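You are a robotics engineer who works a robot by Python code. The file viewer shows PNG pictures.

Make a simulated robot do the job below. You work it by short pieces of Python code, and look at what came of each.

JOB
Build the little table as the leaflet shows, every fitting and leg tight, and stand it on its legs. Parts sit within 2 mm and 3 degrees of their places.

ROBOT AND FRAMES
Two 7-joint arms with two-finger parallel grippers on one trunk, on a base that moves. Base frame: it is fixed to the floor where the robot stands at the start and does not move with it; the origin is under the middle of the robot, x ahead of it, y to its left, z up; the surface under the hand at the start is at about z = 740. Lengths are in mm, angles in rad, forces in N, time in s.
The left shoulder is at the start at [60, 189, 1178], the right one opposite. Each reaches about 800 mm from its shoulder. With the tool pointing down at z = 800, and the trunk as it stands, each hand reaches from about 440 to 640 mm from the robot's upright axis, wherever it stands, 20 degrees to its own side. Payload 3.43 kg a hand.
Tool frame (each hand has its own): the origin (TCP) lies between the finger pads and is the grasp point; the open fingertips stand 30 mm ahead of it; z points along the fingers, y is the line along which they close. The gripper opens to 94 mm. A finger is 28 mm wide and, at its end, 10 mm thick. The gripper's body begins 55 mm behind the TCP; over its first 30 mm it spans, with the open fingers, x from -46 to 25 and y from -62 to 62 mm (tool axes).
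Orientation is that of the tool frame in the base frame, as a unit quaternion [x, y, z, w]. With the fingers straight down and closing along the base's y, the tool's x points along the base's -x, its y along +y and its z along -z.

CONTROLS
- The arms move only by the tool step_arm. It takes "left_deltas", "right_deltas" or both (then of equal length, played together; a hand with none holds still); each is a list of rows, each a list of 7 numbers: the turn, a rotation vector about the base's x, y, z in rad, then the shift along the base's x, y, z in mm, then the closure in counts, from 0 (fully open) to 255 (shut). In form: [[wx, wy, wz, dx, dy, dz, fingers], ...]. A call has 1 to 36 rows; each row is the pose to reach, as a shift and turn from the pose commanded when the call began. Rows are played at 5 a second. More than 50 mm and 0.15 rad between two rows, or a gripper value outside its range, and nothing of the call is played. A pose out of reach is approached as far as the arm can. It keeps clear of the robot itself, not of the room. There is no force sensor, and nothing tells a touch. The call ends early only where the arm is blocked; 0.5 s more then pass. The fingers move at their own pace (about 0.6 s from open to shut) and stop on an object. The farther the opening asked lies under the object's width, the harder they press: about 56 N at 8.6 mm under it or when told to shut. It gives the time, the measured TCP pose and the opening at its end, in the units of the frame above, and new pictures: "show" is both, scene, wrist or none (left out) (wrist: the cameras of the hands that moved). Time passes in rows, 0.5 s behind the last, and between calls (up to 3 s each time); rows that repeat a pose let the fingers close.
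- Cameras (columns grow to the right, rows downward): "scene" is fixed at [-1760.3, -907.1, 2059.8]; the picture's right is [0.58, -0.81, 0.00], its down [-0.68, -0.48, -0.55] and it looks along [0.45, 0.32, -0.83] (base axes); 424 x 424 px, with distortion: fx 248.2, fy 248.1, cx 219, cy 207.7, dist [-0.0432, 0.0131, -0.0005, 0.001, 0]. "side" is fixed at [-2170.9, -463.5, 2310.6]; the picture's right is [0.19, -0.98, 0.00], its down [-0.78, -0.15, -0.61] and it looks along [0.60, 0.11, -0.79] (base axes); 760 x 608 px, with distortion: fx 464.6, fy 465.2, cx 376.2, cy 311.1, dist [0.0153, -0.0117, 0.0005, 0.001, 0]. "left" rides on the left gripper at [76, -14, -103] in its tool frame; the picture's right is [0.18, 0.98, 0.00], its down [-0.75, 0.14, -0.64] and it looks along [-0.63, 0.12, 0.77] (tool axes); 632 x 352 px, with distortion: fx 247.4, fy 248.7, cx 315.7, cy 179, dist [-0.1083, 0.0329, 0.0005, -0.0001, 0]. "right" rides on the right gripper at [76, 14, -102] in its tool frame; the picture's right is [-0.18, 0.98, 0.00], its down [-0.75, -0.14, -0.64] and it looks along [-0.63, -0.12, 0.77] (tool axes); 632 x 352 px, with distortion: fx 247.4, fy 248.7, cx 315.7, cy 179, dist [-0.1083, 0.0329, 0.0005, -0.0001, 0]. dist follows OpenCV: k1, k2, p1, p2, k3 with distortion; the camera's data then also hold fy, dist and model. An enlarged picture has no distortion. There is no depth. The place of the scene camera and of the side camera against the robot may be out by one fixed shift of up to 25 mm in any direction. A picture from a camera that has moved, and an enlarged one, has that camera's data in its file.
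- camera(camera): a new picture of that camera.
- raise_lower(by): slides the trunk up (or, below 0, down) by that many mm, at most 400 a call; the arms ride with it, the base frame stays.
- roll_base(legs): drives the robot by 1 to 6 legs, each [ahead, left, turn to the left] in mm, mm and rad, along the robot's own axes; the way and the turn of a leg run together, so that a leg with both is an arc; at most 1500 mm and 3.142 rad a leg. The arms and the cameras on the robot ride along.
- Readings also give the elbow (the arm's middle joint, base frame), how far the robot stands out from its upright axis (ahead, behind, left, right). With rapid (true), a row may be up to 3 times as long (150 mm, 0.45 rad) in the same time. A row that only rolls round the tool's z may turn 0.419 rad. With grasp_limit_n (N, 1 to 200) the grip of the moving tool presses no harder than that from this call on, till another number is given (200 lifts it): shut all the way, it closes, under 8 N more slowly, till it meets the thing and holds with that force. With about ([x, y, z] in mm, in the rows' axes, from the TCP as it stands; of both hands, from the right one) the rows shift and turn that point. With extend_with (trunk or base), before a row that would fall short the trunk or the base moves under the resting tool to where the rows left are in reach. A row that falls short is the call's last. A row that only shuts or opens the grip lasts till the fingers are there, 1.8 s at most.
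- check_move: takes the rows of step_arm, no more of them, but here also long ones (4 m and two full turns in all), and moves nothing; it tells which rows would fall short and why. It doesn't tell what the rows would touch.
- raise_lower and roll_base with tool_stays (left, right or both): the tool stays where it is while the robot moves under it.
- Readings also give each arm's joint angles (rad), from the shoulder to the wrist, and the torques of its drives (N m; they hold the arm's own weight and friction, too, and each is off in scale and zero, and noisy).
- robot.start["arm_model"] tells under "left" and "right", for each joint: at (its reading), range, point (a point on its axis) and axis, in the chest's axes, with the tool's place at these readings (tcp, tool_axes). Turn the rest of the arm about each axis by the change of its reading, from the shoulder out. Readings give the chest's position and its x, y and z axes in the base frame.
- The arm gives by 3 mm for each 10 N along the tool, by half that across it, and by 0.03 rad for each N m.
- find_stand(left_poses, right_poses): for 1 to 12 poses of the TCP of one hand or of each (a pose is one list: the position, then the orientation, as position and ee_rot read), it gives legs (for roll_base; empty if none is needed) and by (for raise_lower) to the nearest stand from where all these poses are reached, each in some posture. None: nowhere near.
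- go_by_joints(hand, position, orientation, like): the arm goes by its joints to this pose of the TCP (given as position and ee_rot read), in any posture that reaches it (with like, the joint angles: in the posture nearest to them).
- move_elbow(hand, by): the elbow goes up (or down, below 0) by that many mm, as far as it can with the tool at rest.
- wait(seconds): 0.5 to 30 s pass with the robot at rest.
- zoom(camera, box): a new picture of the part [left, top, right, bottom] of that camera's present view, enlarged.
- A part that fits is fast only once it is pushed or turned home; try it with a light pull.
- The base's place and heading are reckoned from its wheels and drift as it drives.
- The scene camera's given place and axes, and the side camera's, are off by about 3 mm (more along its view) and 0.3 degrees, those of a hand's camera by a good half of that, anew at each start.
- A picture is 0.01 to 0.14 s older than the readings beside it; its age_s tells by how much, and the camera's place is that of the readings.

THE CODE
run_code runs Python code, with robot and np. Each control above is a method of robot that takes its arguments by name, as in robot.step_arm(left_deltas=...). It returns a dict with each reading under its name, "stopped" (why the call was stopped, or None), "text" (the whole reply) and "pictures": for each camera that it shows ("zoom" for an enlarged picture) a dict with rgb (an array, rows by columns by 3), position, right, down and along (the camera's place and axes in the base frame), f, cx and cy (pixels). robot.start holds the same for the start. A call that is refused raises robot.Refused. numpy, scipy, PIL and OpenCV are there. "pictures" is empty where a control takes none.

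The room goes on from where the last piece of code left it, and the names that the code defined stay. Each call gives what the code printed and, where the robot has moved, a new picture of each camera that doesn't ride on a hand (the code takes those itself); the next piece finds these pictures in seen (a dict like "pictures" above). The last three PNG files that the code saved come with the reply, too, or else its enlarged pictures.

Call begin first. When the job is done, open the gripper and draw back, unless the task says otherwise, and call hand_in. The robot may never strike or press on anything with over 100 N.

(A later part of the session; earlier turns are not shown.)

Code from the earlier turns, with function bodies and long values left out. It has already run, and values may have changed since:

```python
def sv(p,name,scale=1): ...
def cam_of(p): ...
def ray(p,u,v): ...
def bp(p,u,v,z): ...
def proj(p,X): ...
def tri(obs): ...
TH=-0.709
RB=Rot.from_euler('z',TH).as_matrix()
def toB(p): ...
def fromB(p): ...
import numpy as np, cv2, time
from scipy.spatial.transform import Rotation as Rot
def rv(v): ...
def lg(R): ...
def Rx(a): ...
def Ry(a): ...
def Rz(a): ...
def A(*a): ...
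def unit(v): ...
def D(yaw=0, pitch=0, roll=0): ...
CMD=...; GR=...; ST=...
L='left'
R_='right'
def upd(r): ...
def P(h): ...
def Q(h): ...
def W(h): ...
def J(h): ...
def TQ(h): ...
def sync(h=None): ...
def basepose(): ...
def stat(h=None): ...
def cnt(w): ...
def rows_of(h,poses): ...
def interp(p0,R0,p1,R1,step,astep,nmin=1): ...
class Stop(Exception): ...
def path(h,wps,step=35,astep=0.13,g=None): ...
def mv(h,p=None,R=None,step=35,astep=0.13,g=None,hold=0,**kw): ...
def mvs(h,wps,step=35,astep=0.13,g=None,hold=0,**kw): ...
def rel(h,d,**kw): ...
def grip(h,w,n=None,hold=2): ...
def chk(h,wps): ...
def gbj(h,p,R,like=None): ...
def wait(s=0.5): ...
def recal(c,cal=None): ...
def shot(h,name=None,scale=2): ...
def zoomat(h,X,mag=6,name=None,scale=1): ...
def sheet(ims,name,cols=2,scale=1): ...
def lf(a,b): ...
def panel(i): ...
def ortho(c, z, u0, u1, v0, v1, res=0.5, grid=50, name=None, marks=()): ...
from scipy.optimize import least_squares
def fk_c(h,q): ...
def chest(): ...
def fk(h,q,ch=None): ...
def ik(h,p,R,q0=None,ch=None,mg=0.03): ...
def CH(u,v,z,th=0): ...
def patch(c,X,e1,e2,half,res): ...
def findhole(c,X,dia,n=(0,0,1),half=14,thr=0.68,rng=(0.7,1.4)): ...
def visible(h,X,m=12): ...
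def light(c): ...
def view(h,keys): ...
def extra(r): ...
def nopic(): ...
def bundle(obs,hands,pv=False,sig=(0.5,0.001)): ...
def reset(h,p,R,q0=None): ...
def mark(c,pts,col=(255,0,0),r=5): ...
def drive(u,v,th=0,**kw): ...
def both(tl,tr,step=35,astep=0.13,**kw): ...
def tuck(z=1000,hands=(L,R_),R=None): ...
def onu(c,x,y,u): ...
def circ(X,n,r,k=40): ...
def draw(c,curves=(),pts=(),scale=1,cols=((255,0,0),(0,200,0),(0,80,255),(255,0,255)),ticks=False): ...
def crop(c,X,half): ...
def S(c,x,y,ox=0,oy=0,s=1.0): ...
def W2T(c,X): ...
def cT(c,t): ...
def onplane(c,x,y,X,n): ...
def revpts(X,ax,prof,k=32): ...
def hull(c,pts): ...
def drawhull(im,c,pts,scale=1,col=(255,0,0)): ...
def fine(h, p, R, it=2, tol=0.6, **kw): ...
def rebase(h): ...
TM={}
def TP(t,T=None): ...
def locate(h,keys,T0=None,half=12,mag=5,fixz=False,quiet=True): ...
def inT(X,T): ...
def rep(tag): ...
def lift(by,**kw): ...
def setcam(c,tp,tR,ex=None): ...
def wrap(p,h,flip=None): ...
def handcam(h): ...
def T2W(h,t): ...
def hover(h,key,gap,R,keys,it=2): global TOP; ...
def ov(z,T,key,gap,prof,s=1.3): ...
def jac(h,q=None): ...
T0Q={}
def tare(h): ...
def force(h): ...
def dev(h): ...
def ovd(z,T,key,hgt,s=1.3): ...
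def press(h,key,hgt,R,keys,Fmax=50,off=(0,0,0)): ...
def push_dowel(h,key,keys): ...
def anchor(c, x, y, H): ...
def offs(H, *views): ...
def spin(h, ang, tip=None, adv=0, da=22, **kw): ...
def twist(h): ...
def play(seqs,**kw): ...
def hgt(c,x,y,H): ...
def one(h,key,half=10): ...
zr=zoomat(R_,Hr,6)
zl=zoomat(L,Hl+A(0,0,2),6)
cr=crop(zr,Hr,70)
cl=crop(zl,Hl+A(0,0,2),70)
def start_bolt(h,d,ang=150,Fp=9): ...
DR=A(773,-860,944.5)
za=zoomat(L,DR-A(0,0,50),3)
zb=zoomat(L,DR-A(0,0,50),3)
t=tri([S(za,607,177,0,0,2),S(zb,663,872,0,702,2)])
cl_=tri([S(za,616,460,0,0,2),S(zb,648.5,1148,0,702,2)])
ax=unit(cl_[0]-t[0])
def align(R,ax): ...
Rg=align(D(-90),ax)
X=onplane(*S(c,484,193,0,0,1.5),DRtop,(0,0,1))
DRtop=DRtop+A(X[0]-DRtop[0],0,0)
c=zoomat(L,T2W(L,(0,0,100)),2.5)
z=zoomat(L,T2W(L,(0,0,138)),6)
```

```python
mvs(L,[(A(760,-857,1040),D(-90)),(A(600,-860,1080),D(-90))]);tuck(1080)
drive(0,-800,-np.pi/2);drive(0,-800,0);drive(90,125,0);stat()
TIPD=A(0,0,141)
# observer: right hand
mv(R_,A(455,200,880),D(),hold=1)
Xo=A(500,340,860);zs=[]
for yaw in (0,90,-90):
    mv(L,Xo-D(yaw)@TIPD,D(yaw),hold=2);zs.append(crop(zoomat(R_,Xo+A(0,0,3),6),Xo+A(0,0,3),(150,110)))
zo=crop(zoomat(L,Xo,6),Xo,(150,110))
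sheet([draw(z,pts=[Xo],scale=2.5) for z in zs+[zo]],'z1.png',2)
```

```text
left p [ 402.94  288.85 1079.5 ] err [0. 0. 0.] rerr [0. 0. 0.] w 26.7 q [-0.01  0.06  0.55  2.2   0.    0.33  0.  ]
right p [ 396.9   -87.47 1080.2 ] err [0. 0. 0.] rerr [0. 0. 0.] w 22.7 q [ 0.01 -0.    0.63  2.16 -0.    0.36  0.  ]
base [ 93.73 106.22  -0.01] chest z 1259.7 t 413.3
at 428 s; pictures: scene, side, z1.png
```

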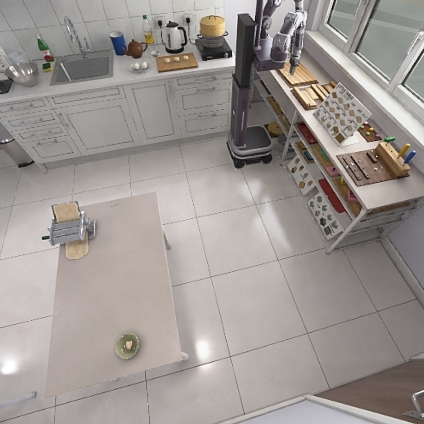

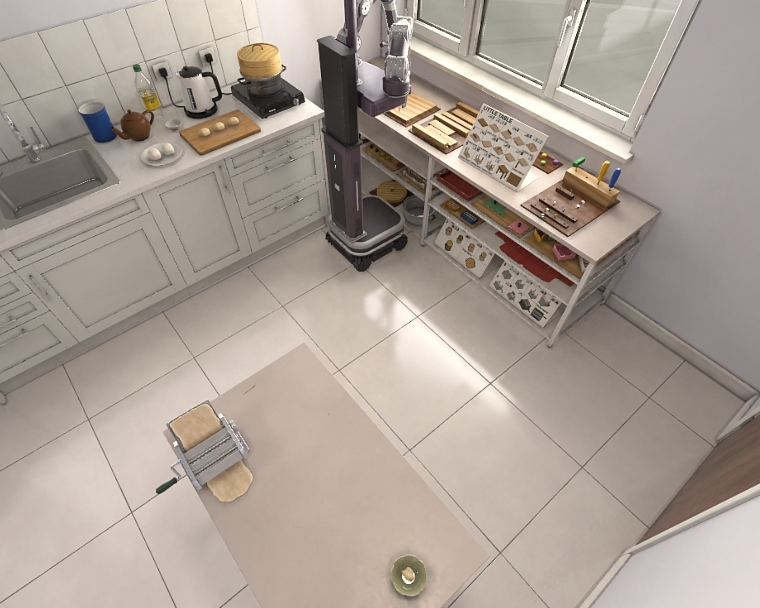

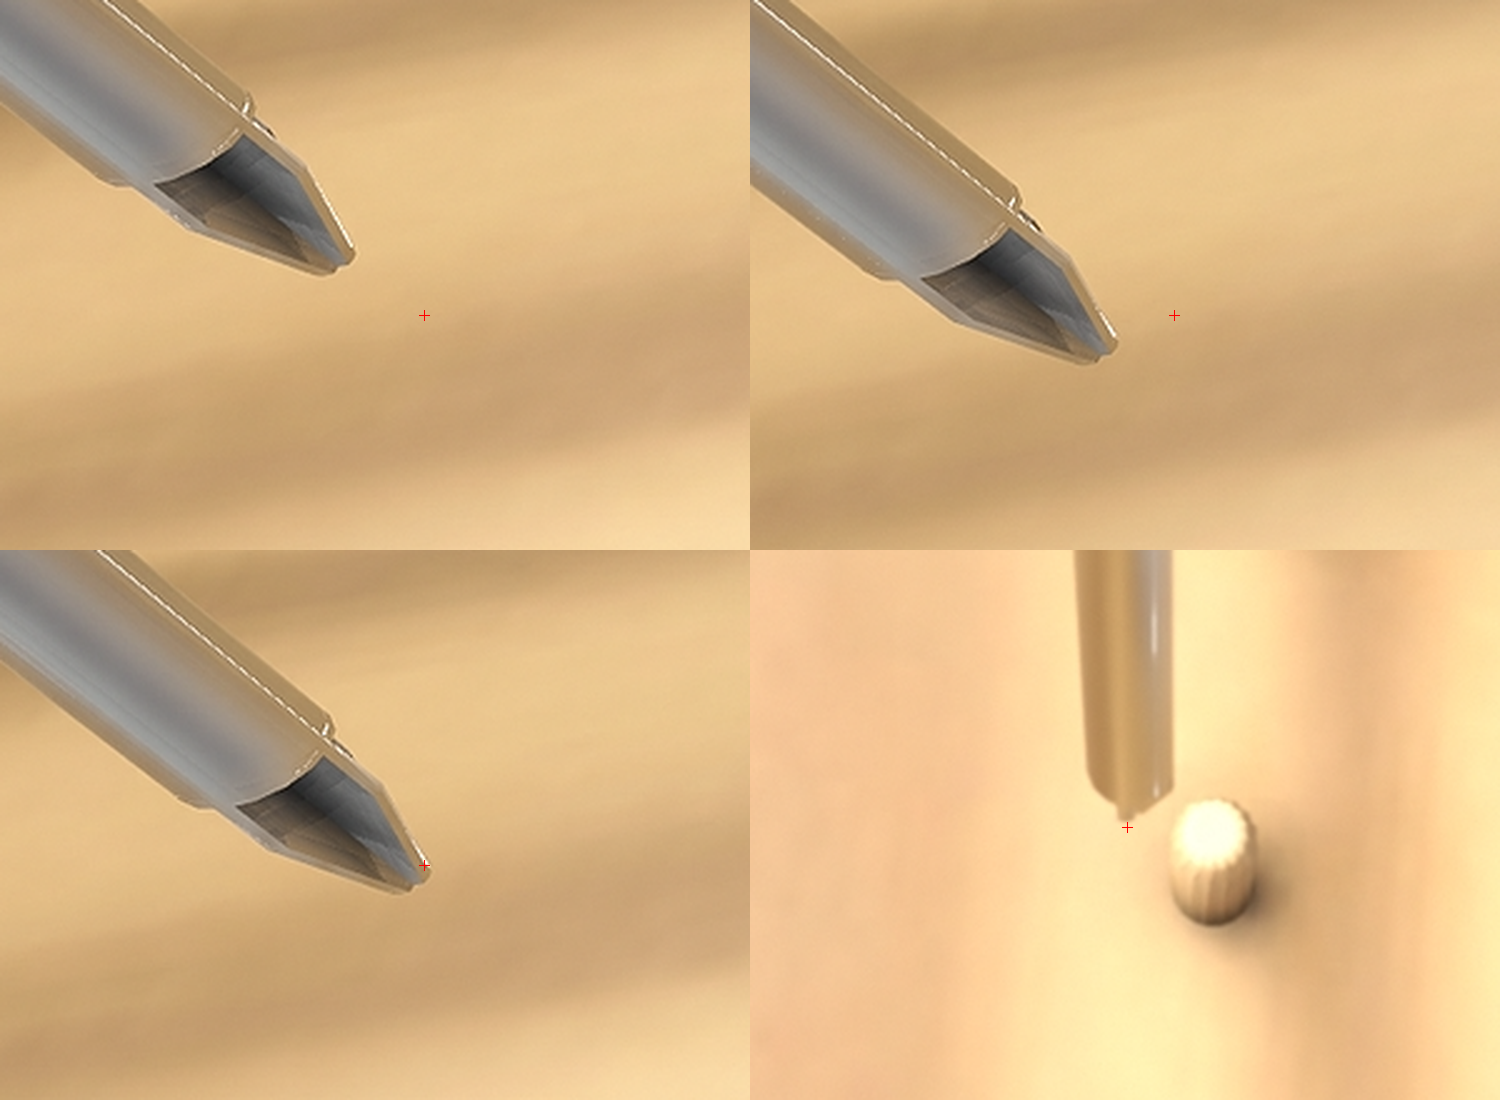

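```python
px=[(338,262),(350,351),(413,331)]
def f(y):
    res=[]
    for z,yaw,p in zip(zs,(0,90,-90),px):
        X=Xo-D(yaw)@TIPD+D(yaw)@y[:3]+y[3:];res+=list((proj(z,X)-A(S(z,*p,0,0,2.5)[1:]))/3)
    res+=list((proj(zo,cT(zo,y[:3]))-A(S(zo,376,258,0,0,2.5)[1:]))/2)
    return np.r_[res,y[3:]/1.5]
s=least_squares(f,np.r_[TIPD,0,0,0]);print(s.x,s.fun)
TIPD=s.x[:3].copy()
mv(L,A(470,440,860)-D(0)@TIPD,D(0),hold=1);T=locate(L,['rb2','rd2','rd1','rb1'],half=20,quiet=False);TOP=T
Hb=TP(TM['fb2'][0]+A(0,0,37.5))
mv(L,Hb+A(0,0,10)-D(150)@TIPD,D(150),astep=.14,hold=1)
mv(R_,A(445,320,850),D(),g=cnt(0),hold=2)
zl=zoomat(L,Hb+A(0,0,4),6);zr=zoomat(R_,Hb+A(0,0,4),6);cl=crop(zl,Hb+A(0,0,4),(100,100));cr=crop(zr,Hb+A(0,0,4),(160,100))
sheet([draw(cl,[circ(Hb,(0,0,1),2.6)],[T2W(L,TIPD)],scale=3),draw(cr,[circ(Hb,(0,0,1),2.6)],[T2W(L,TIPD)],scale=3)],'z1.png',1);stat()
```

```text
[ -1.35   0.73 140.98  -0.78   1.46   0.88] [ 3.57  5.24 -2.59 -1.79 -0.76 -3.46 -0.97 -0.37 -0.52  0.97  0.58]
locate: only []
Traceback (most recent call last):
  File "code59", line 12, in <module>
    Hb=TP(TM['fb2'][0]+A(0,0,37.5))
TypeError: 'NoneType' object is not subscriptable
at 430 s; pictures: scene, side, 1032_zoom.png, 1033_zoom.png, 1034_zoom.png
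```

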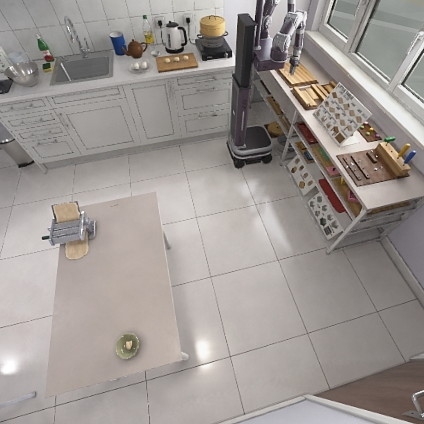

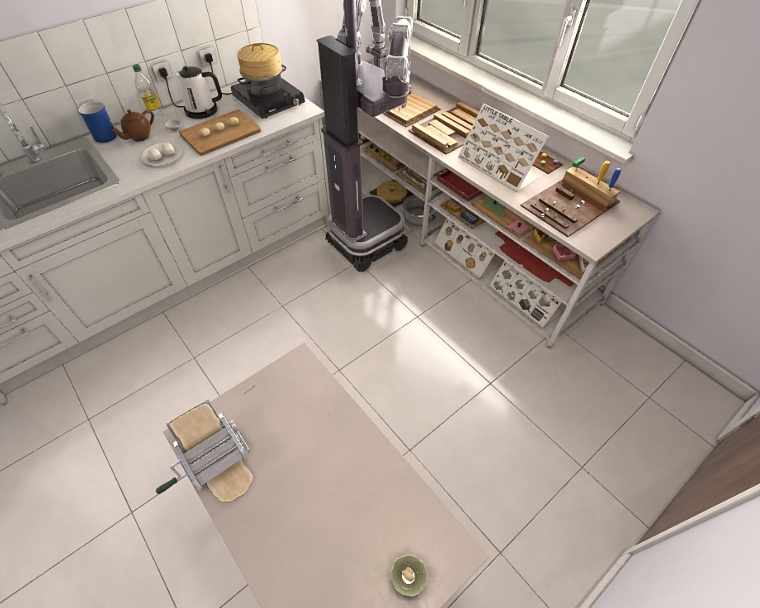

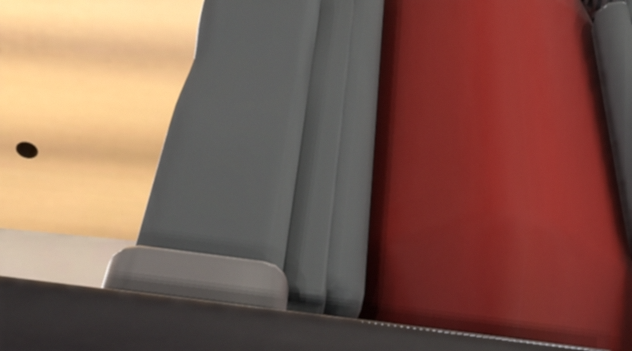

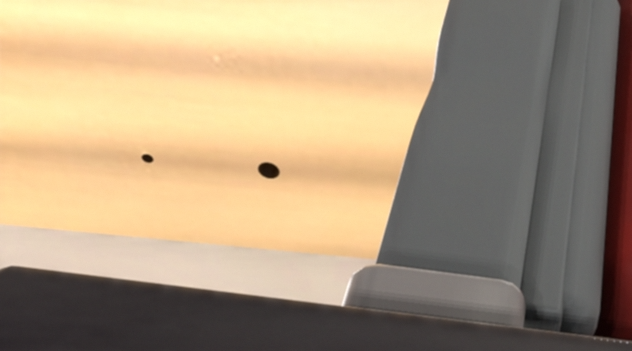

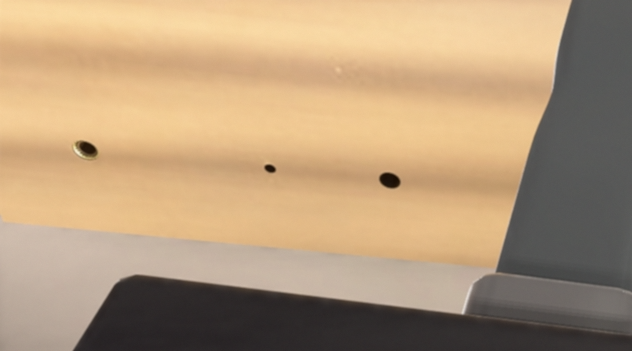

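```python
lib15=r'''
try: OB
except NameError: OB=np.zeros(3)
def P(h): return RB.T@(A(ST[h+'_position'])-OB)
def chest(): return RB.T@(A(ST['chest position'])-OB),RB.T@A(ST['chest axes']).T
def basepose():
    x,y,t=ST['robot x, y, heading']; p=RB.T@(A(x,y,0)-OB); return A(p[0],p[1],t-TH)
def gbj(h,p,R,like=None):
    kw={} if like is None else dict(like=[float(x) for x in like])
    r=upd(robot.go_by_joints(hand=h,position=list(map(float,RB@A(p)+OB)),orientation=list(map(float,Rot.from_matrix(RB@R).as_quat())),**kw))
    if r['stopped'] or extra(r): print('GBJ',r['stopped'],extra(r)); sync(h)
    else: CMD[h]=(A(p),R.copy())
    return r
def reanchor(pm,pt,dth=0):
    # what is measured at pm, turned by dth degrees, is really at pt
    global RB,OB,TH
    pm=A(pm[0],pm[1],0);pt=A(pt[0],pt[1],0);M=Rz(-dth)
    w=RB@pm+OB;RB=RB@Rz(dth);TH+=np.radians(dth);OB=w-RB@pt
    for h in CMD: CMD[h]=(M@(CMD[h][0]-pm)+pt,M@CMD[h][1])
    print('reanchor',(pt-pm)[:2],round(dth,2),'base',basepose())
'''
exec(lib15);open('lib.py','a').write(lib15)
TOP=A(583.5,381,770.6,3.83)
T=locate(L,['rd1','rb1'],T0=TOP+A(0,-17,0,0),half=20,quiet=False)
mv(L,A(480,385,860)-D(0)@TIPD,D(0),hold=1)
T=locate(L,['rb2','rd2','rd1','rb1'],T0=T,half=12,quiet=False)
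reanchor(T,TOP,T[3]-TOP[3])
Hb=TP(TM['fb2'][0]+A(0,0,37.5))
mv(L,Hb+A(0,0,30)-D(150)@TIPD,D(150),astep=.14);mv(L,Hb+A(0,0,10)-D(150)@TIPD,D(150),hold=1)
mv(R_,A(445,320,850),D(),g=cnt(0),hold=2)
zl=zoomat(L,Hb+A(0,0,4),6);zr=zoomat(R_,Hb+A(0,0,4),6);cl=crop(zl,Hb+A(0,0,4),(160,100));cr=crop(zr,Hb+A(0,0,4),(160,100))
sheet([draw(cl,[circ(Hb,(0,0,1),2.6)],[T2W(L,TIPD)],scale=3),draw(cr,[circ(Hb,(0,0,1),2.6)],[T2W(L,TIPD)],scale=3)],'z1.png',1);stat()
```

```text
locate ['rd1', 'rb1'] [590.77 362.63 770.45   2.9 ] res 0.0
locate: only ['rb1']
Traceback (most recent call last):
  File "code60", line 28, in <module>
    reanchor(T,TOP,T[3]-TOP[3])
                   ~^^^
TypeError: 'NoneType' object is not subscriptable
at 431 s; pictures: scene, side, 1041_zoom.png, 1042_zoom.png, 1043_zoom.png
```

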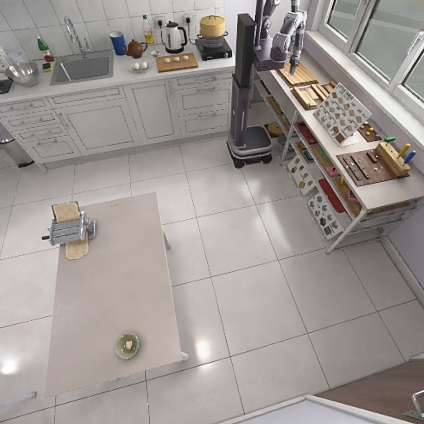

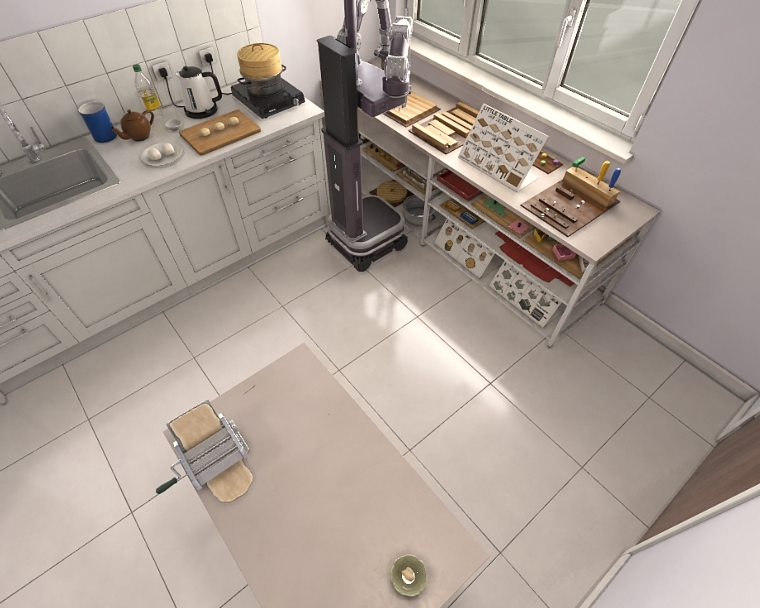

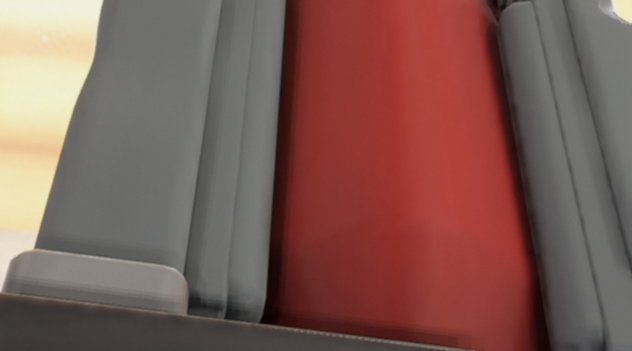

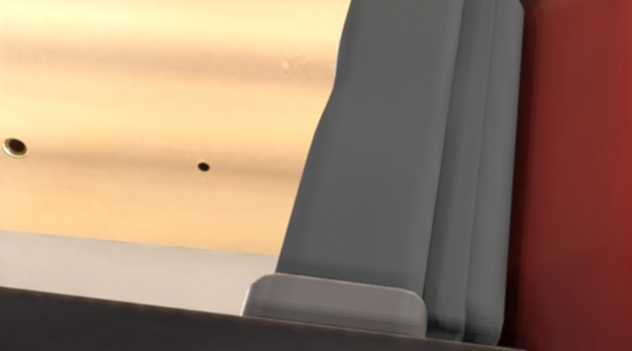

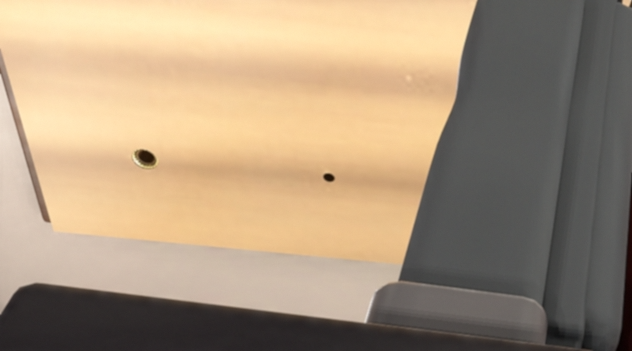

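```python
nopic()
T=A(590.77,362.63,770.45,2.9)
reanchor(T,TOP,T[3]-TOP[3])
Hb=TP(TM['fb2'][0]+A(0,0,37.5))
mv(L,Hb+A(0,0,30)-D(150)@TIPD,D(150),astep=.14);mv(L,Hb+A(0,0,10)-D(150)@TIPD,D(150),hold=1)
mv(R_,A(445,320,850),D(),g=cnt(0),hold=2)
zl=zoomat(L,Hb+A(0,0,4),6);zr=zoomat(R_,Hb+A(0,0,4),6);cl=crop(zl,Hb+A(0,0,4),(160,100));cr=crop(zr,Hb+A(0,0,4),(160,100))
sheet([draw(cl,[circ(Hb,(0,0,1),2.6)],[T2W(L,TIPD)],scale=2.5),draw(cr,[circ(Hb,(0,0,1),2.6)],[T2W(L,TIPD)],scale=2.5)],'z1.png',2);stat()
```

```text
reanchor [-7.27 18.37] -0.93 base [ 90.69 116.56   0.  ]
left p [484.29 457.95 958.6 ] err [-0.28 -1.47 -0.48] rerr [ 0.11  0.01 -0.06] w 26.7 q [ 0.42  0.62  0.58  1.63 -0.01  0.3   2.21]
right p [444.4  319.03 848.8 ] err [-0.6  -0.97 -1.2 ] rerr [ 0.07  0.15 -0.03] w 0.0 q [-0.92  1.28  0.36  0.9   0.    0.59  0.92]
base [ 90.69 116.56   0.  ] chest z 1259.8 t 438.6
at 439 s; pictures: scene, side, z1.png
```

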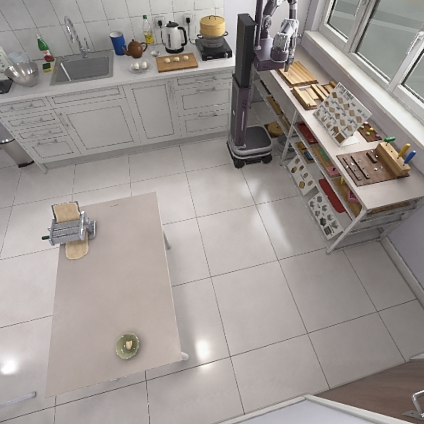

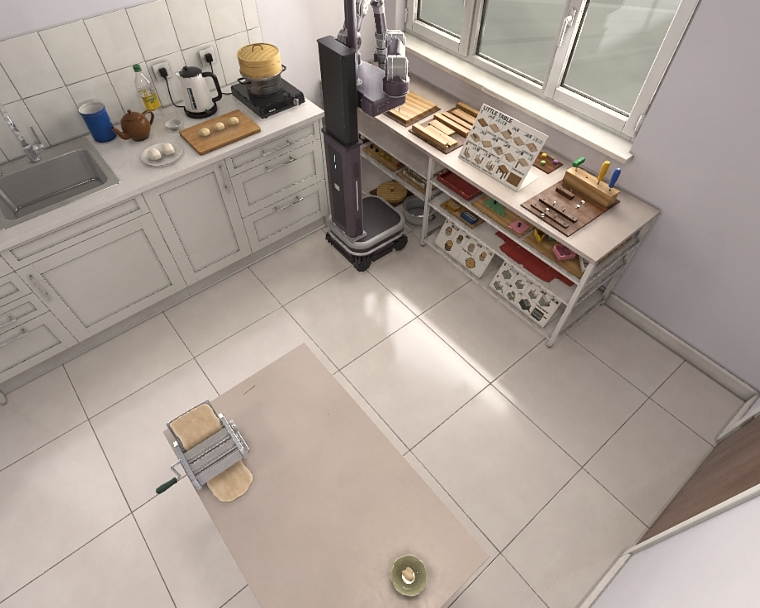

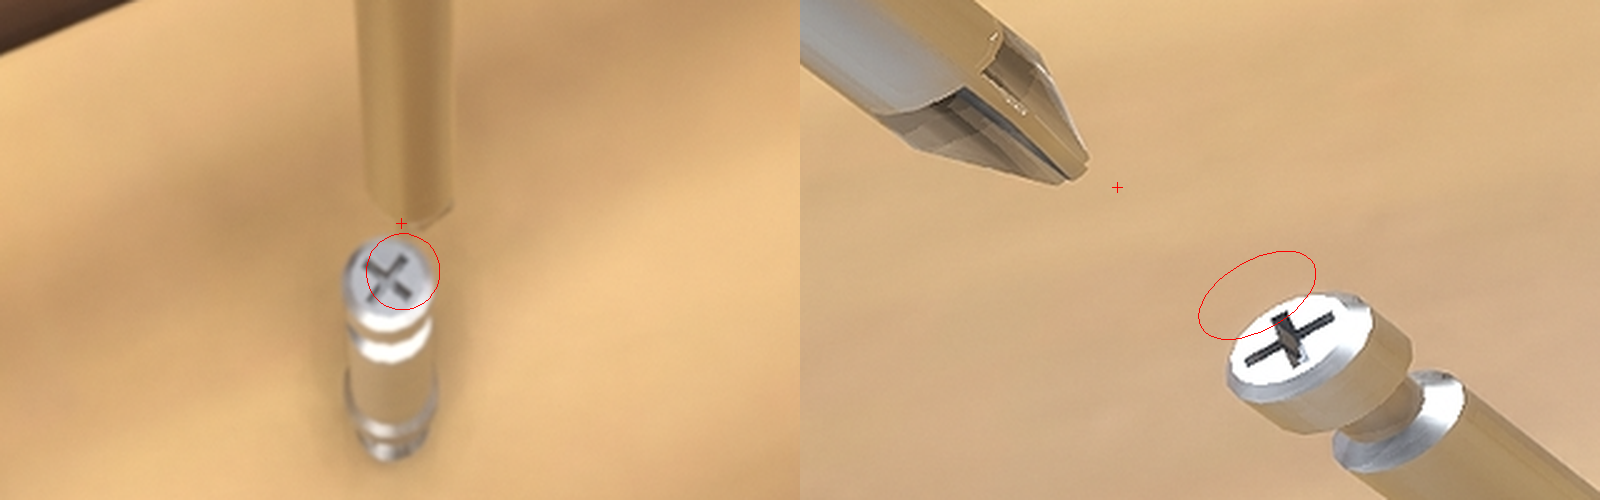

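```python
nopic()
d,res=offs(Hb,(S(cl,411,213,0,0,2.5),S(cl,388,278,0,0,2.5)),(S(cr,1074,171,800,0,2.5),S(cr,1290,339,800,0,2.5)));print(d,res)
def angle(c,p,q,X,n=(0,0,1)):
    a=onplane(*S(c,*p),X,n);b=onplane(*S(c,*q),X,n);return a-b
v1=angle(cr,(1247,363,800,0,2.5),(1333,316,800,0,2.5),Hb);v2=angle(cr,(1279,314,800,0,2.5),(1301,365,800,0,2.5),Hb)
a1=np.degrees(np.arctan2(v1[1],v1[0]))%90;a2=np.degrees(np.arctan2(v2[1],v2[0]))%90;print(a1,a2)
Xh=T2W(L,TIPD)-d;print('head',Xh)
mv(R_,A(460,255,850),D(0,0,15),hold=1)
yaw=90+a1 if a1>45 else 180+a1
if yaw>192: yaw-=90
mv(L,Xh+A(0,0,3)-D(yaw)@TIPD,D(yaw),step=5,hold=2);print(yaw,J(L))
zl=zoomat(L,Xh,6);zr=zoomat(R_,Xh,6);cl=crop(zl,Xh,(100,80));cr=crop(zr,Xh,(100,80))
sheet([draw(cl,[],[T2W(L,TIPD)],scale=3.5),draw(cr,[],[T2W(L,TIPD)],scale=3.5)],'z1.png',2)
```

```text
[ 1.01  1.36 14.28] [0.26, 0.26]
33.341809776958385 32.72482540792381
head [482.02 458.11 803.82]
123.34180977695837 [0.42 0.65 0.59 1.62 0.01 0.28 1.72]
at 442 s; pictures: scene, side, z1.png
```

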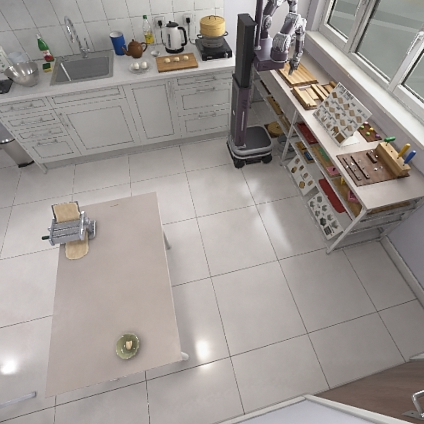

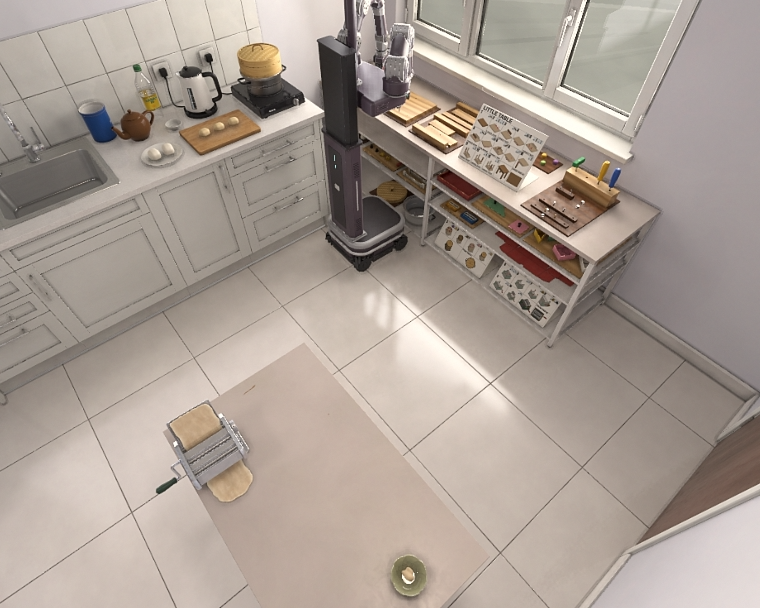

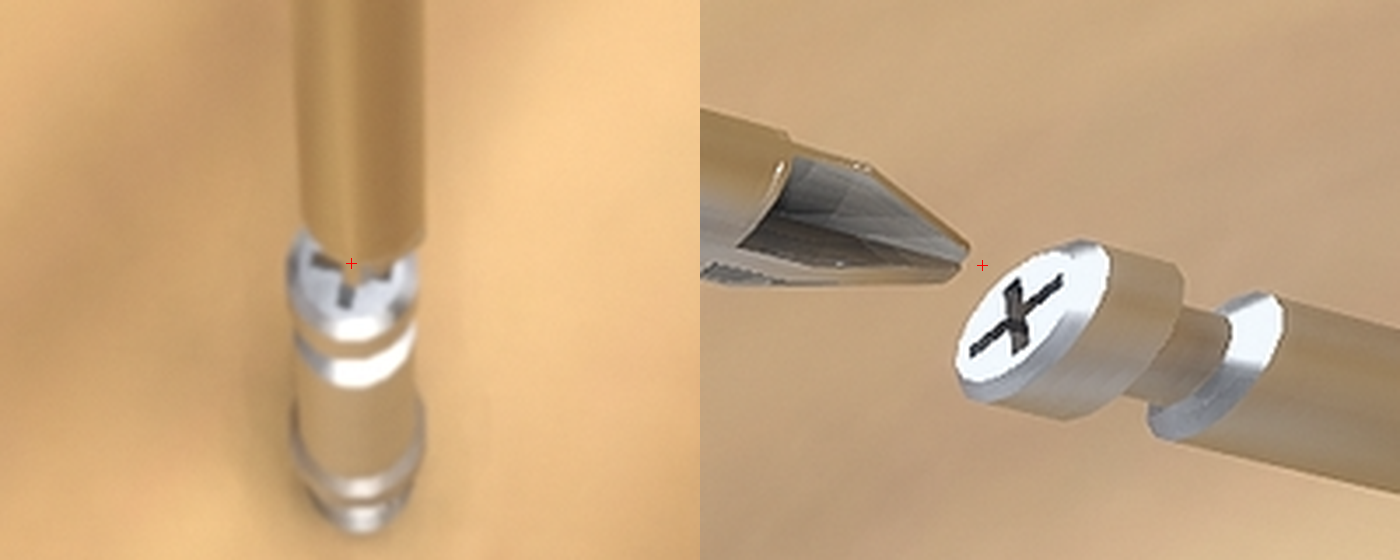

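```python
nopic()
d,res=offs(Xh,(S(cl,358,263,0,0,3.5),S(cl,352,273,0,0,3.5)),(S(cr,960,263,700,0,3.5),S(cr,1016,315,700,0,3.5)));print(d,res)
Xh=T2W(L,TIPD)-d
rel(L,(-d[0],-d[1],0),hold=1);tare(L)
def obs(X,half=(130,80)): return crop(zoomat(R_,X,6),X,half)
ims=[obs(Xh)]
for i in range(7):
    rel(L,(0,0,-2),step=2,hold=1);F=force(L);print(i,dev(L),F,'tip z',round(T2W(L,TIPD)[2]-Xh[2],1))
    if -F[2]>14 or dev(L)[2]>5.5: break
ims.append(obs(Xh))
for i in range(4):
    spin(L,22,TIPD,0.15);print('tq7',round(TQ(L)[6]-T0Q[L][6],2),'tw',round(twist(L),2),dev(L),force(L))
    if i%2: ims.append(obs(Xh))
sheet(ims,'z1.png',2,2.5)
```

```text
[ 0.93 -0.41  3.39] [0.29, 0.29]
0 [0.64 0.02 0.5 ] [-0.62 -1.16 -0.27] tip z 1.4
1 [-0.61  0.38  0.7 ] [ 0.05 -0.64 -0.76] tip z -0.6
2 [-0.1  0.7  1.1] [ 0.78 -0.07 -2.65] tip z -2.6
3 [0.32 0.68 3.1 ] [  2.6    0.98 -13.59] tip z -4.6
4 [-0.61  0.38  5.1 ] [  2.2    0.71 -14.81] tip z -6.6
tq7 -0.14 tw 0.21 [ 0.89 -0.3   4.65] [  3.01  -0.26 -16.85]
tq7 -0.21 tw 0.49 [-0.5   0.17  4.1 ] [  0.92   0.53 -13.27]
tq7 -0.2 tw 0.31 [ 0.12 -0.26  3.95] [  1.5   -0.56 -13.27]
tq7 -0.23 tw 0.25 [ 0.21 -0.03  5.8 ] [  3.41   0.77 -14.54]
at 449 s; pictures: scene, side, z1.png
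```

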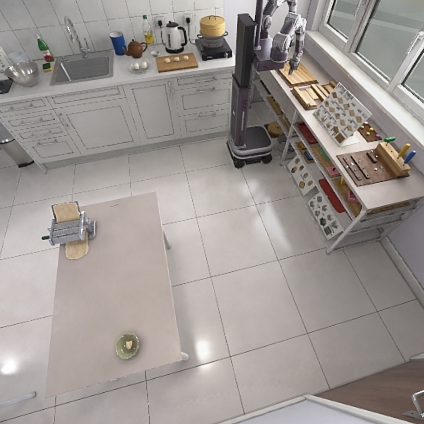

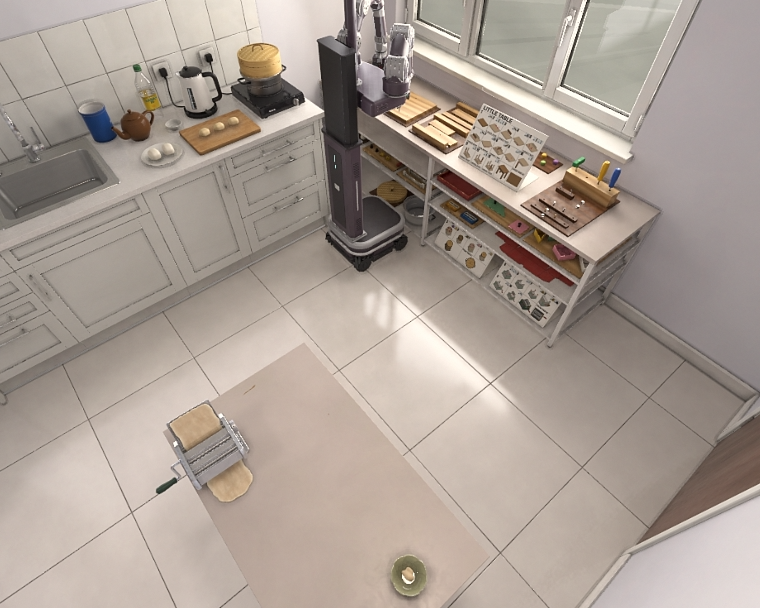

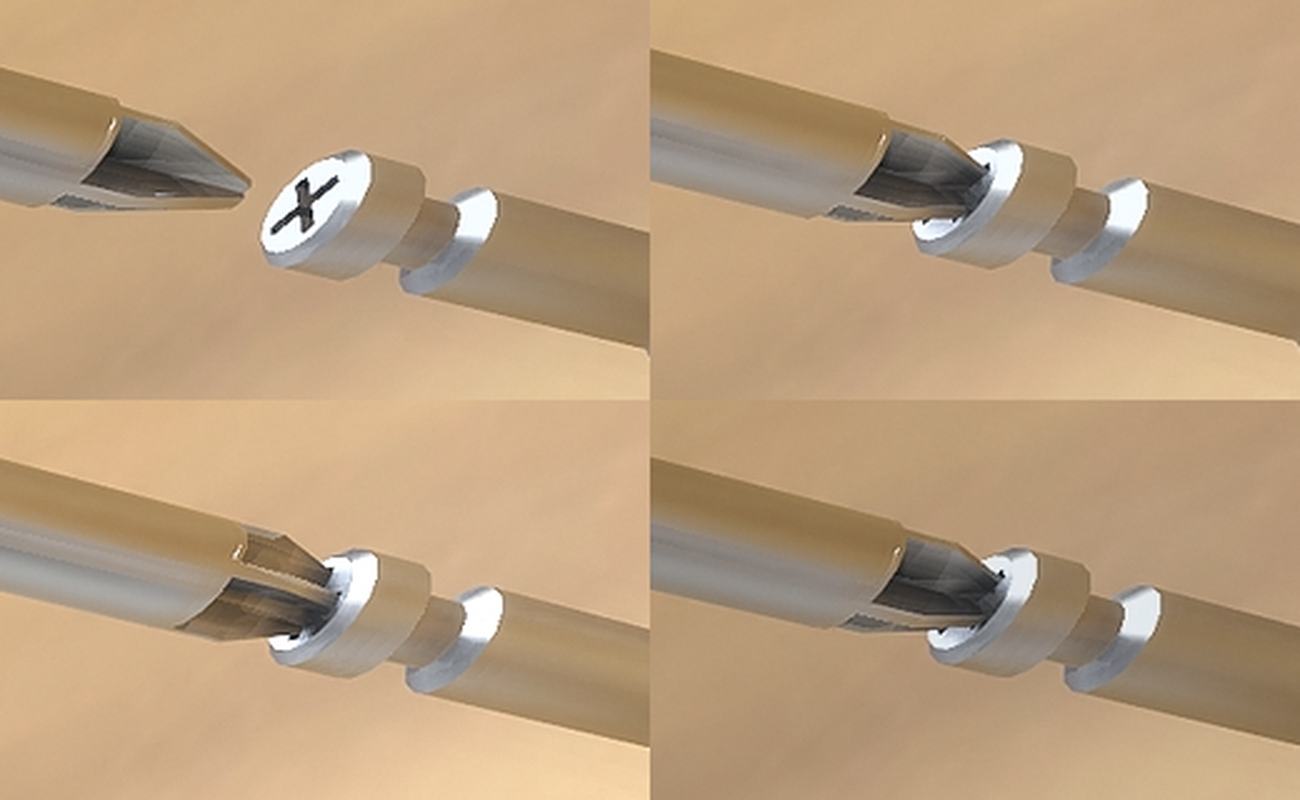

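```python
nopic()
Xc=Xh-A(0,0,12);ims=[]
for i in range(3):
    spin(L,45,TIPD,0.35);print('q7',J(L)[6],'tq7',round(TQ(L)[6]-T0Q[L][6],2),'tw',round(twist(L),2),dev(L),force(L))
ims.append(obs(Xc,(300,130)))
spin(L,-45,TIPD,0);print('back tq7',round(TQ(L)[6]-T0Q[L][6],2),'tw',round(twist(L),2),dev(L),force(L))
ims.append(obs(Xc,(300,130)))
sheet(ims,'z1.png',1,1.8)
```

```text
q7 -0.602 tq7 -0.17 tw 0.13 [0.3  0.62 4.85] [  3.07   2.13 -14.83]
q7 -1.389 tq7 -0.18 tw 0.05 [0.33 0.08 4.8 ] [  2.21   1.63 -14.47]
q7 -2.189 tq7 -0.3 tw 0.11 [ 1.2  -1.01  4.45] [  3.29   2.26 -15.45]
back tq7 -0.07 tw -0.11 [ 0.37 -0.42  4.25] [ -0.21  -0.76 -12.41]
at 456 s; pictures: scene, side, z1.png
```

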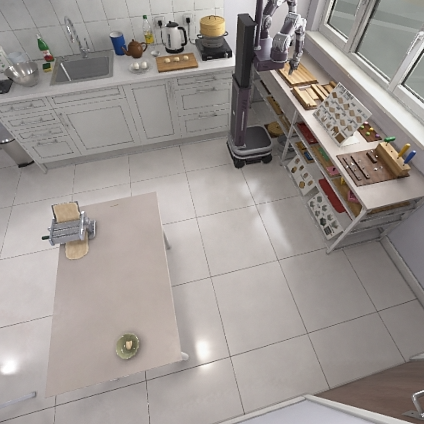

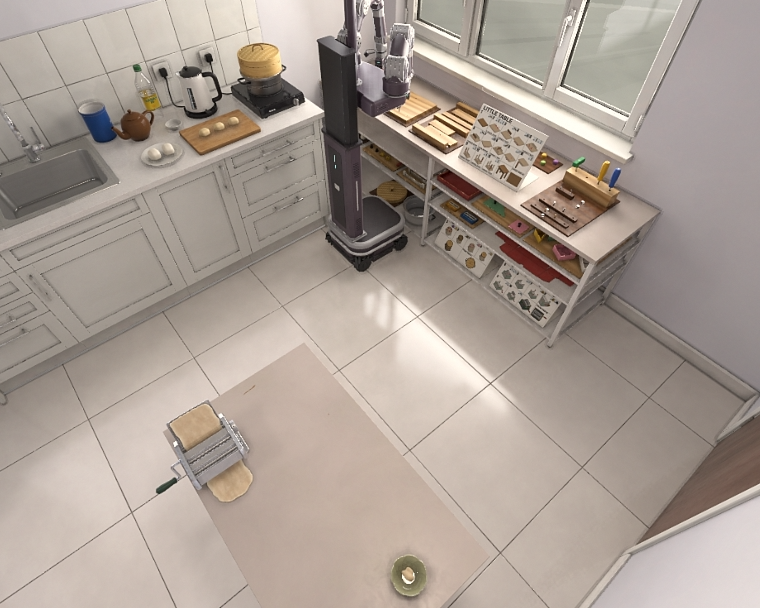

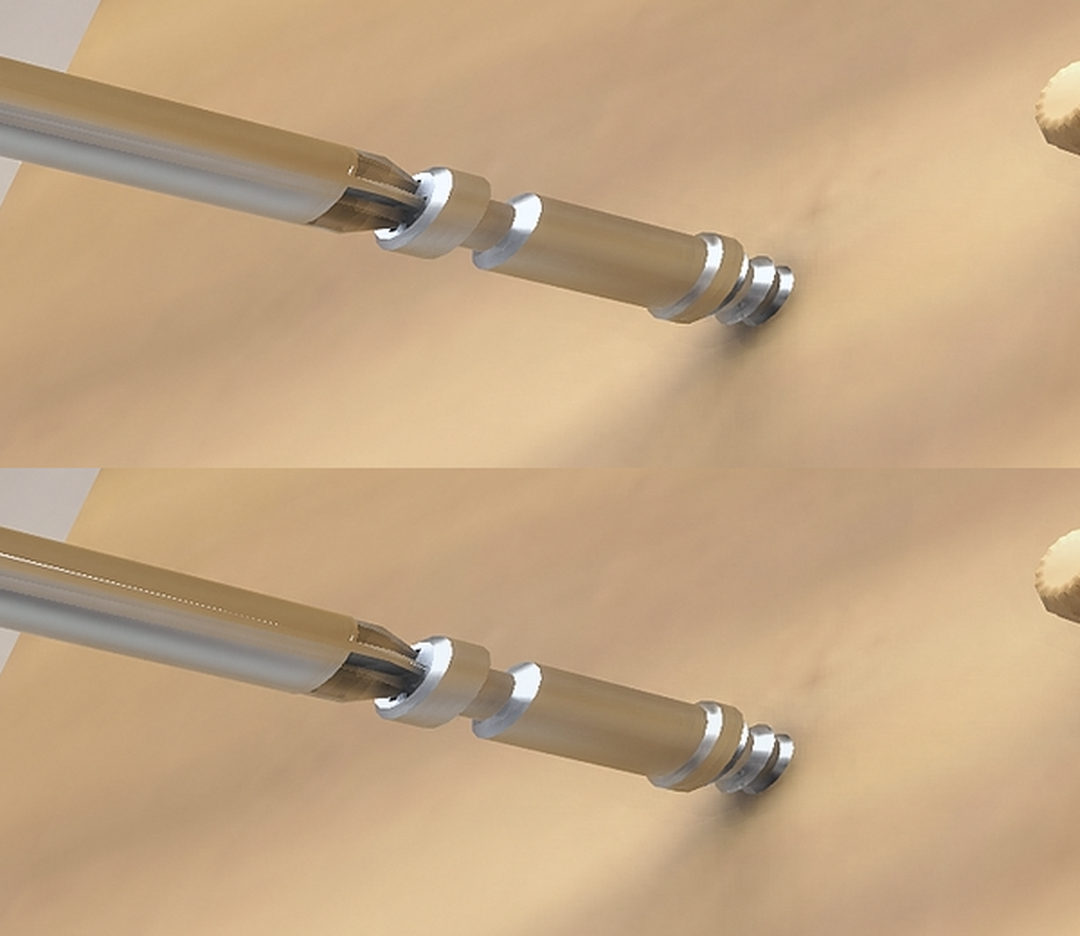

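```python
nopic()
lib16=r'''
def axial(h): return float(force(h)@CMD[h][1][:,2]), float(-dev(h)@CMD[h][1][:,2])
def tq7(h): return abs(float(TQ(h)[6]-T0Q[h][6]))
def room(h):
    # degrees left clockwise / anticlockwise
    q=J(h)[6]*(1 if h==L else -1);return np.degrees(q+2.85),np.degrees(2.85-q)
def ratchet(h,tip,total,step=30,pitch=2.5,push=5.0,tmax=0.45,stroke=270,log=True):
    done=0;left=min(stroke,room(h)[0]);out=[]
    while done<total:
        if left<step:
            back=min(stroke-left,room(h)[1]);spin(h,-back,tip);left+=back
        a=axial(h);adv=pitch*step/360+np.clip(0.3*(push-a[1]),-0.5,0.5)
        spin(h,step,tip,adv);done+=step;left-=step;t=tq7(h);a=axial(h)
        out.append('%d:%.2f/%.1f/%.0fN'%(done,t,twist(h),a[0]))
        if t>tmax: break
    print(' '.join(out));return done
'''
exec(lib16);open('lib.py','a').write(lib16)
z0=CMD[L][0][2]+dev(L)[2]
n=ratchet(L,TIPD,660);print('sunk',z0-P(L)[2])
sheet([obs(Xc,(300,130))],'z1.png',1,1.8)
```

```text
30:0.26/0.4/13N 60:0.23/0.2/13N 90:0.18/0.2/15N 120:0.21/0.4/12N 150:0.21/0.2/14N 180:0.31/0.2/14N 210:0.32/0.2/14N 240:0.35/0.1/14N 270:0.21/0.4/13N 300:0.18/0.2/15N 330:0.26/0.4/14N 360:0.31/0.5/15N 390:0.24/0.5/15N 420:0.33/0.4/15N 450:0.31/0.5/13N 480:0.54/0.5/14N
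sunk 5.2999999999999545
at 490 s; pictures: scene, side, z1.png
```

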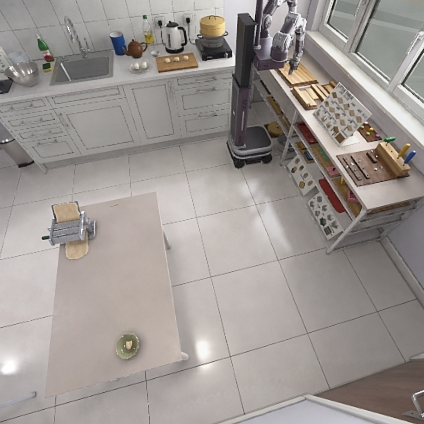

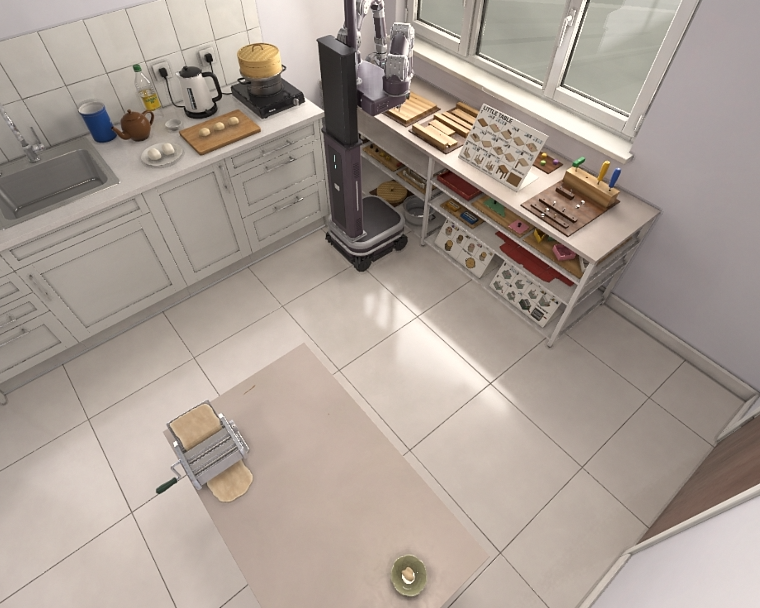

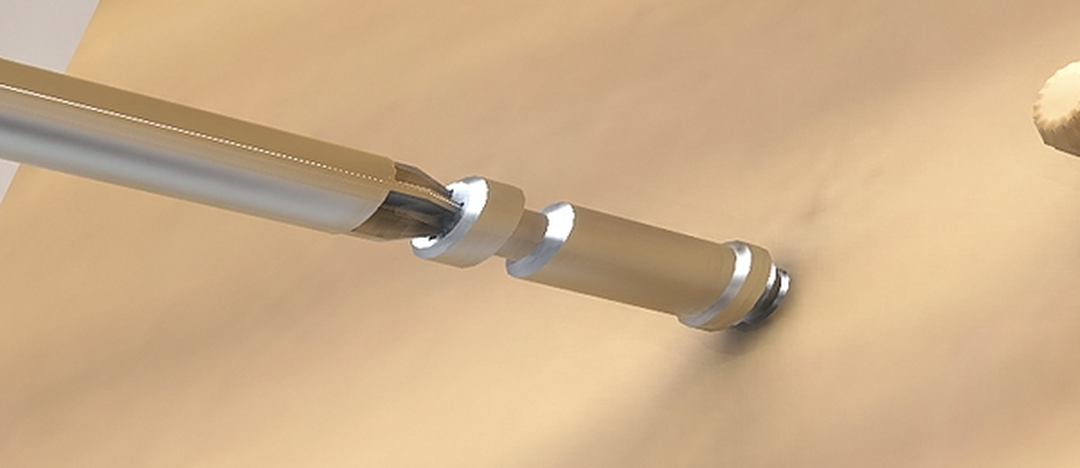

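```python
nopic()
ts=[]
for i in range(4): wait(.5);ts.append(TQ(L)[6])
print(ts,T0Q[L][6])
n=ratchet(L,TIPD,300,tmax=0.6)
ims=[obs(Xc,(300,130))]
sheet(ims,'z1.png',1,1.8)
```

```text
[np.float64(-0.39), np.float64(-0.26), np.float64(-0.26), np.float64(-0.11)] 0.02
30:0.36/0.5/14N 60:0.48/0.2/13N 90:0.46/0.6/14N 120:0.36/0.4/13N 150:0.40/0.6/13N 180:0.24/0.5/15N 210:0.35/0.7/15N 240:0.37/0.6/13N 270:0.17/0.3/10N 300:0.18/0.3/13N
at 513 s; pictures: scene, side, z1.png
```

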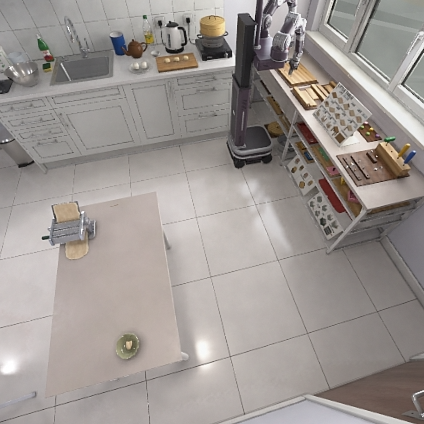

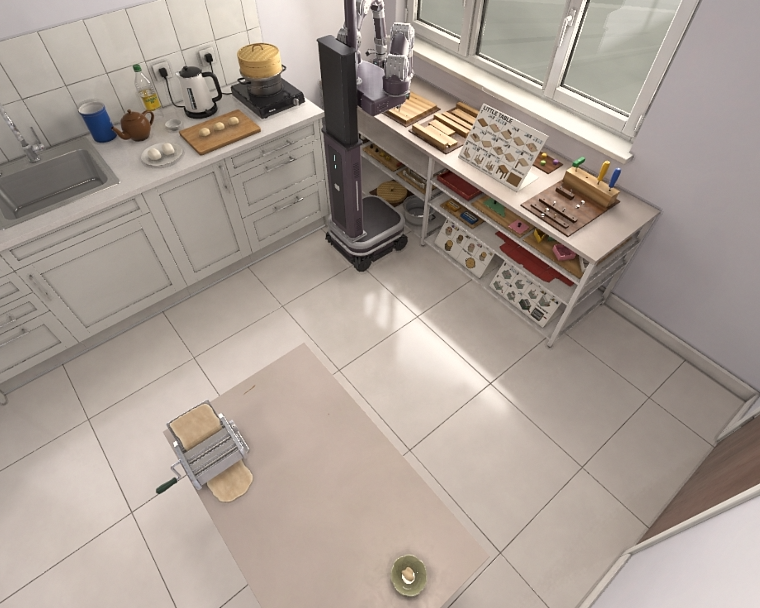

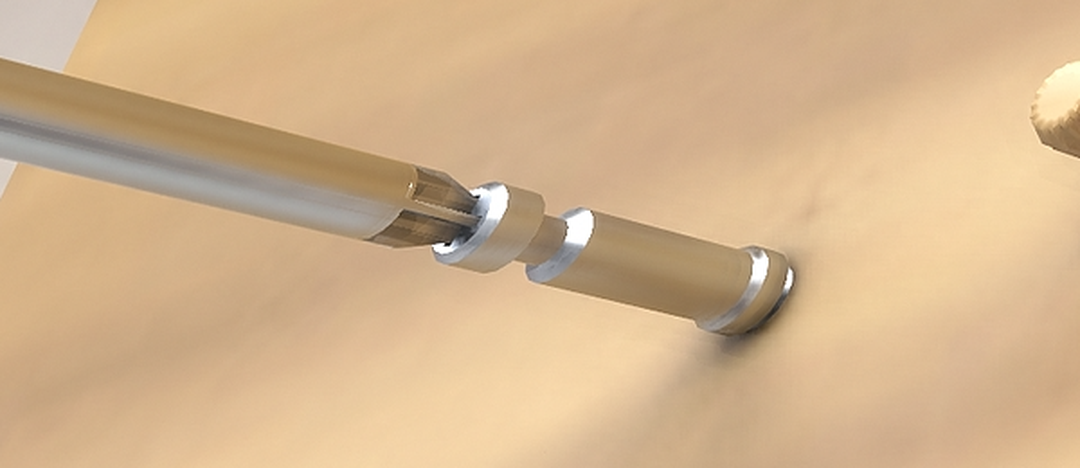

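```python
nopic()
lib17=r'''
def track(c0,c1,X,half=(28,28),search=45):
    u,v=proj(c0,X);u=int(round(u));v=int(round(v))
    g0=cv2.cvtColor(c0['rgb'],cv2.COLOR_RGB2GRAY).astype(np.float32);g1=cv2.cvtColor(c1['rgb'],cv2.COLOR_RGB2GRAY).astype(np.float32)
    t=g0[max(0,v-half[1]):v+half[1],max(0,u-half[0]):u+half[0]];l=max(0,u-half[0]-search);tp=max(0,v-half[1]-search)
    m=cv2.matchTemplate(g1[tp:v+half[1]+search,l:u+half[0]+search],t,cv2.TM_CCOEFF_NORMED);y,x=np.unravel_index(m.argmax(),m.shape)
    def sub(a,b,c): return 0.5*(a-c)/(a-2*b+c) if a-2*b+c<0 else 0
    dx=sub(*m[y,x-1:x+2]) if 0<x<m.shape[1]-1 else 0;dy=sub(*m[y-1:y+2,x]) if 0<y<m.shape[0]-1 else 0
    return A(l+x+dx-max(0,u-half[0]),tp+y+dy-max(0,v-half[1])),float(m.max())
def along(c0,c1,X,ax,**kw):
    d,q=track(c0,c1,X,**kw);e=proj(c0,A(X)+A(ax))-proj(c0,X);return float(d@e/(e@e)),float(np.cross(np.r_[e,0],np.r_[d,0])[2]/(e@e)),q
def tqavg(h,n=2):
    t=[TQ(h)[6]]
    for i in range(n-1): play({h:[(*CMD[h],GR[h])]});t.append(TQ(h)[6])
    return abs(float(np.mean(t)-T0Q[h][6]))
'''
exec(lib17);open('lib.py','a').write(lib17)
c0=obs(Xc,(300,130));Xn=onplane(*S(c0,555,242,0,0,1.8),Xc,(0,1,0))
spin(L,-min(room(L)[1],240),TIPD);rel(L,(0,0,-1.5))
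for i in range(12):
    spin(L,20,TIPD,0.14);t=tqavg(L);c1=obs(Xc,(300,130));a=along(c0,c1,Xn,(0,0,-1))
    print(20*(i+1),'tq %.2f tw %.2f F %.0f sunk %.2f side %.2f q %.2f'%(t,twist(L),axial(L)[0],*a))
    if t>0.7: break
sheet([c1],'z1.png',1,1.8)
```

```text
20 tq 0.38 tw 0.38 F 17 sunk 0.12 side -0.05 q 0.98
40 tq 0.22 tw 0.66 F 18 sunk 0.30 side -0.10 q 0.98
60 tq 0.04 tw 0.75 F 19 sunk 0.52 side -0.16 q 0.96
80 tq 0.10 tw 0.27 F 18 sunk 0.64 side -0.16 q 0.98
100 tq 0.45 tw 0.53 F 17 sunk 0.67 side 0.00 q 0.99
120 tq 0.42 tw 0.58 F 17 sunk 0.87 side -0.16 q 0.96
140 tq 0.47 tw 0.44 F 15 sunk 1.10 side -0.04 q 0.96
160 tq 0.44 tw 0.41 F 18 sunk 1.35 side -0.38 q 0.97
180 tq 0.35 tw 0.59 F 15 sunk 1.46 side -0.29 q 0.95
200 tq 0.06 tw -0.03 F 23 sunk 1.23 side -0.19 q 0.97
220 tq 0.07 tw -0.15 F 23 sunk 1.31 side -0.12 q 0.97
240 tq 0.02 tw -0.07 F 27 sunk 1.25 side -0.16 q 0.97
at 537 s; pictures: scene, side, z1.png
```

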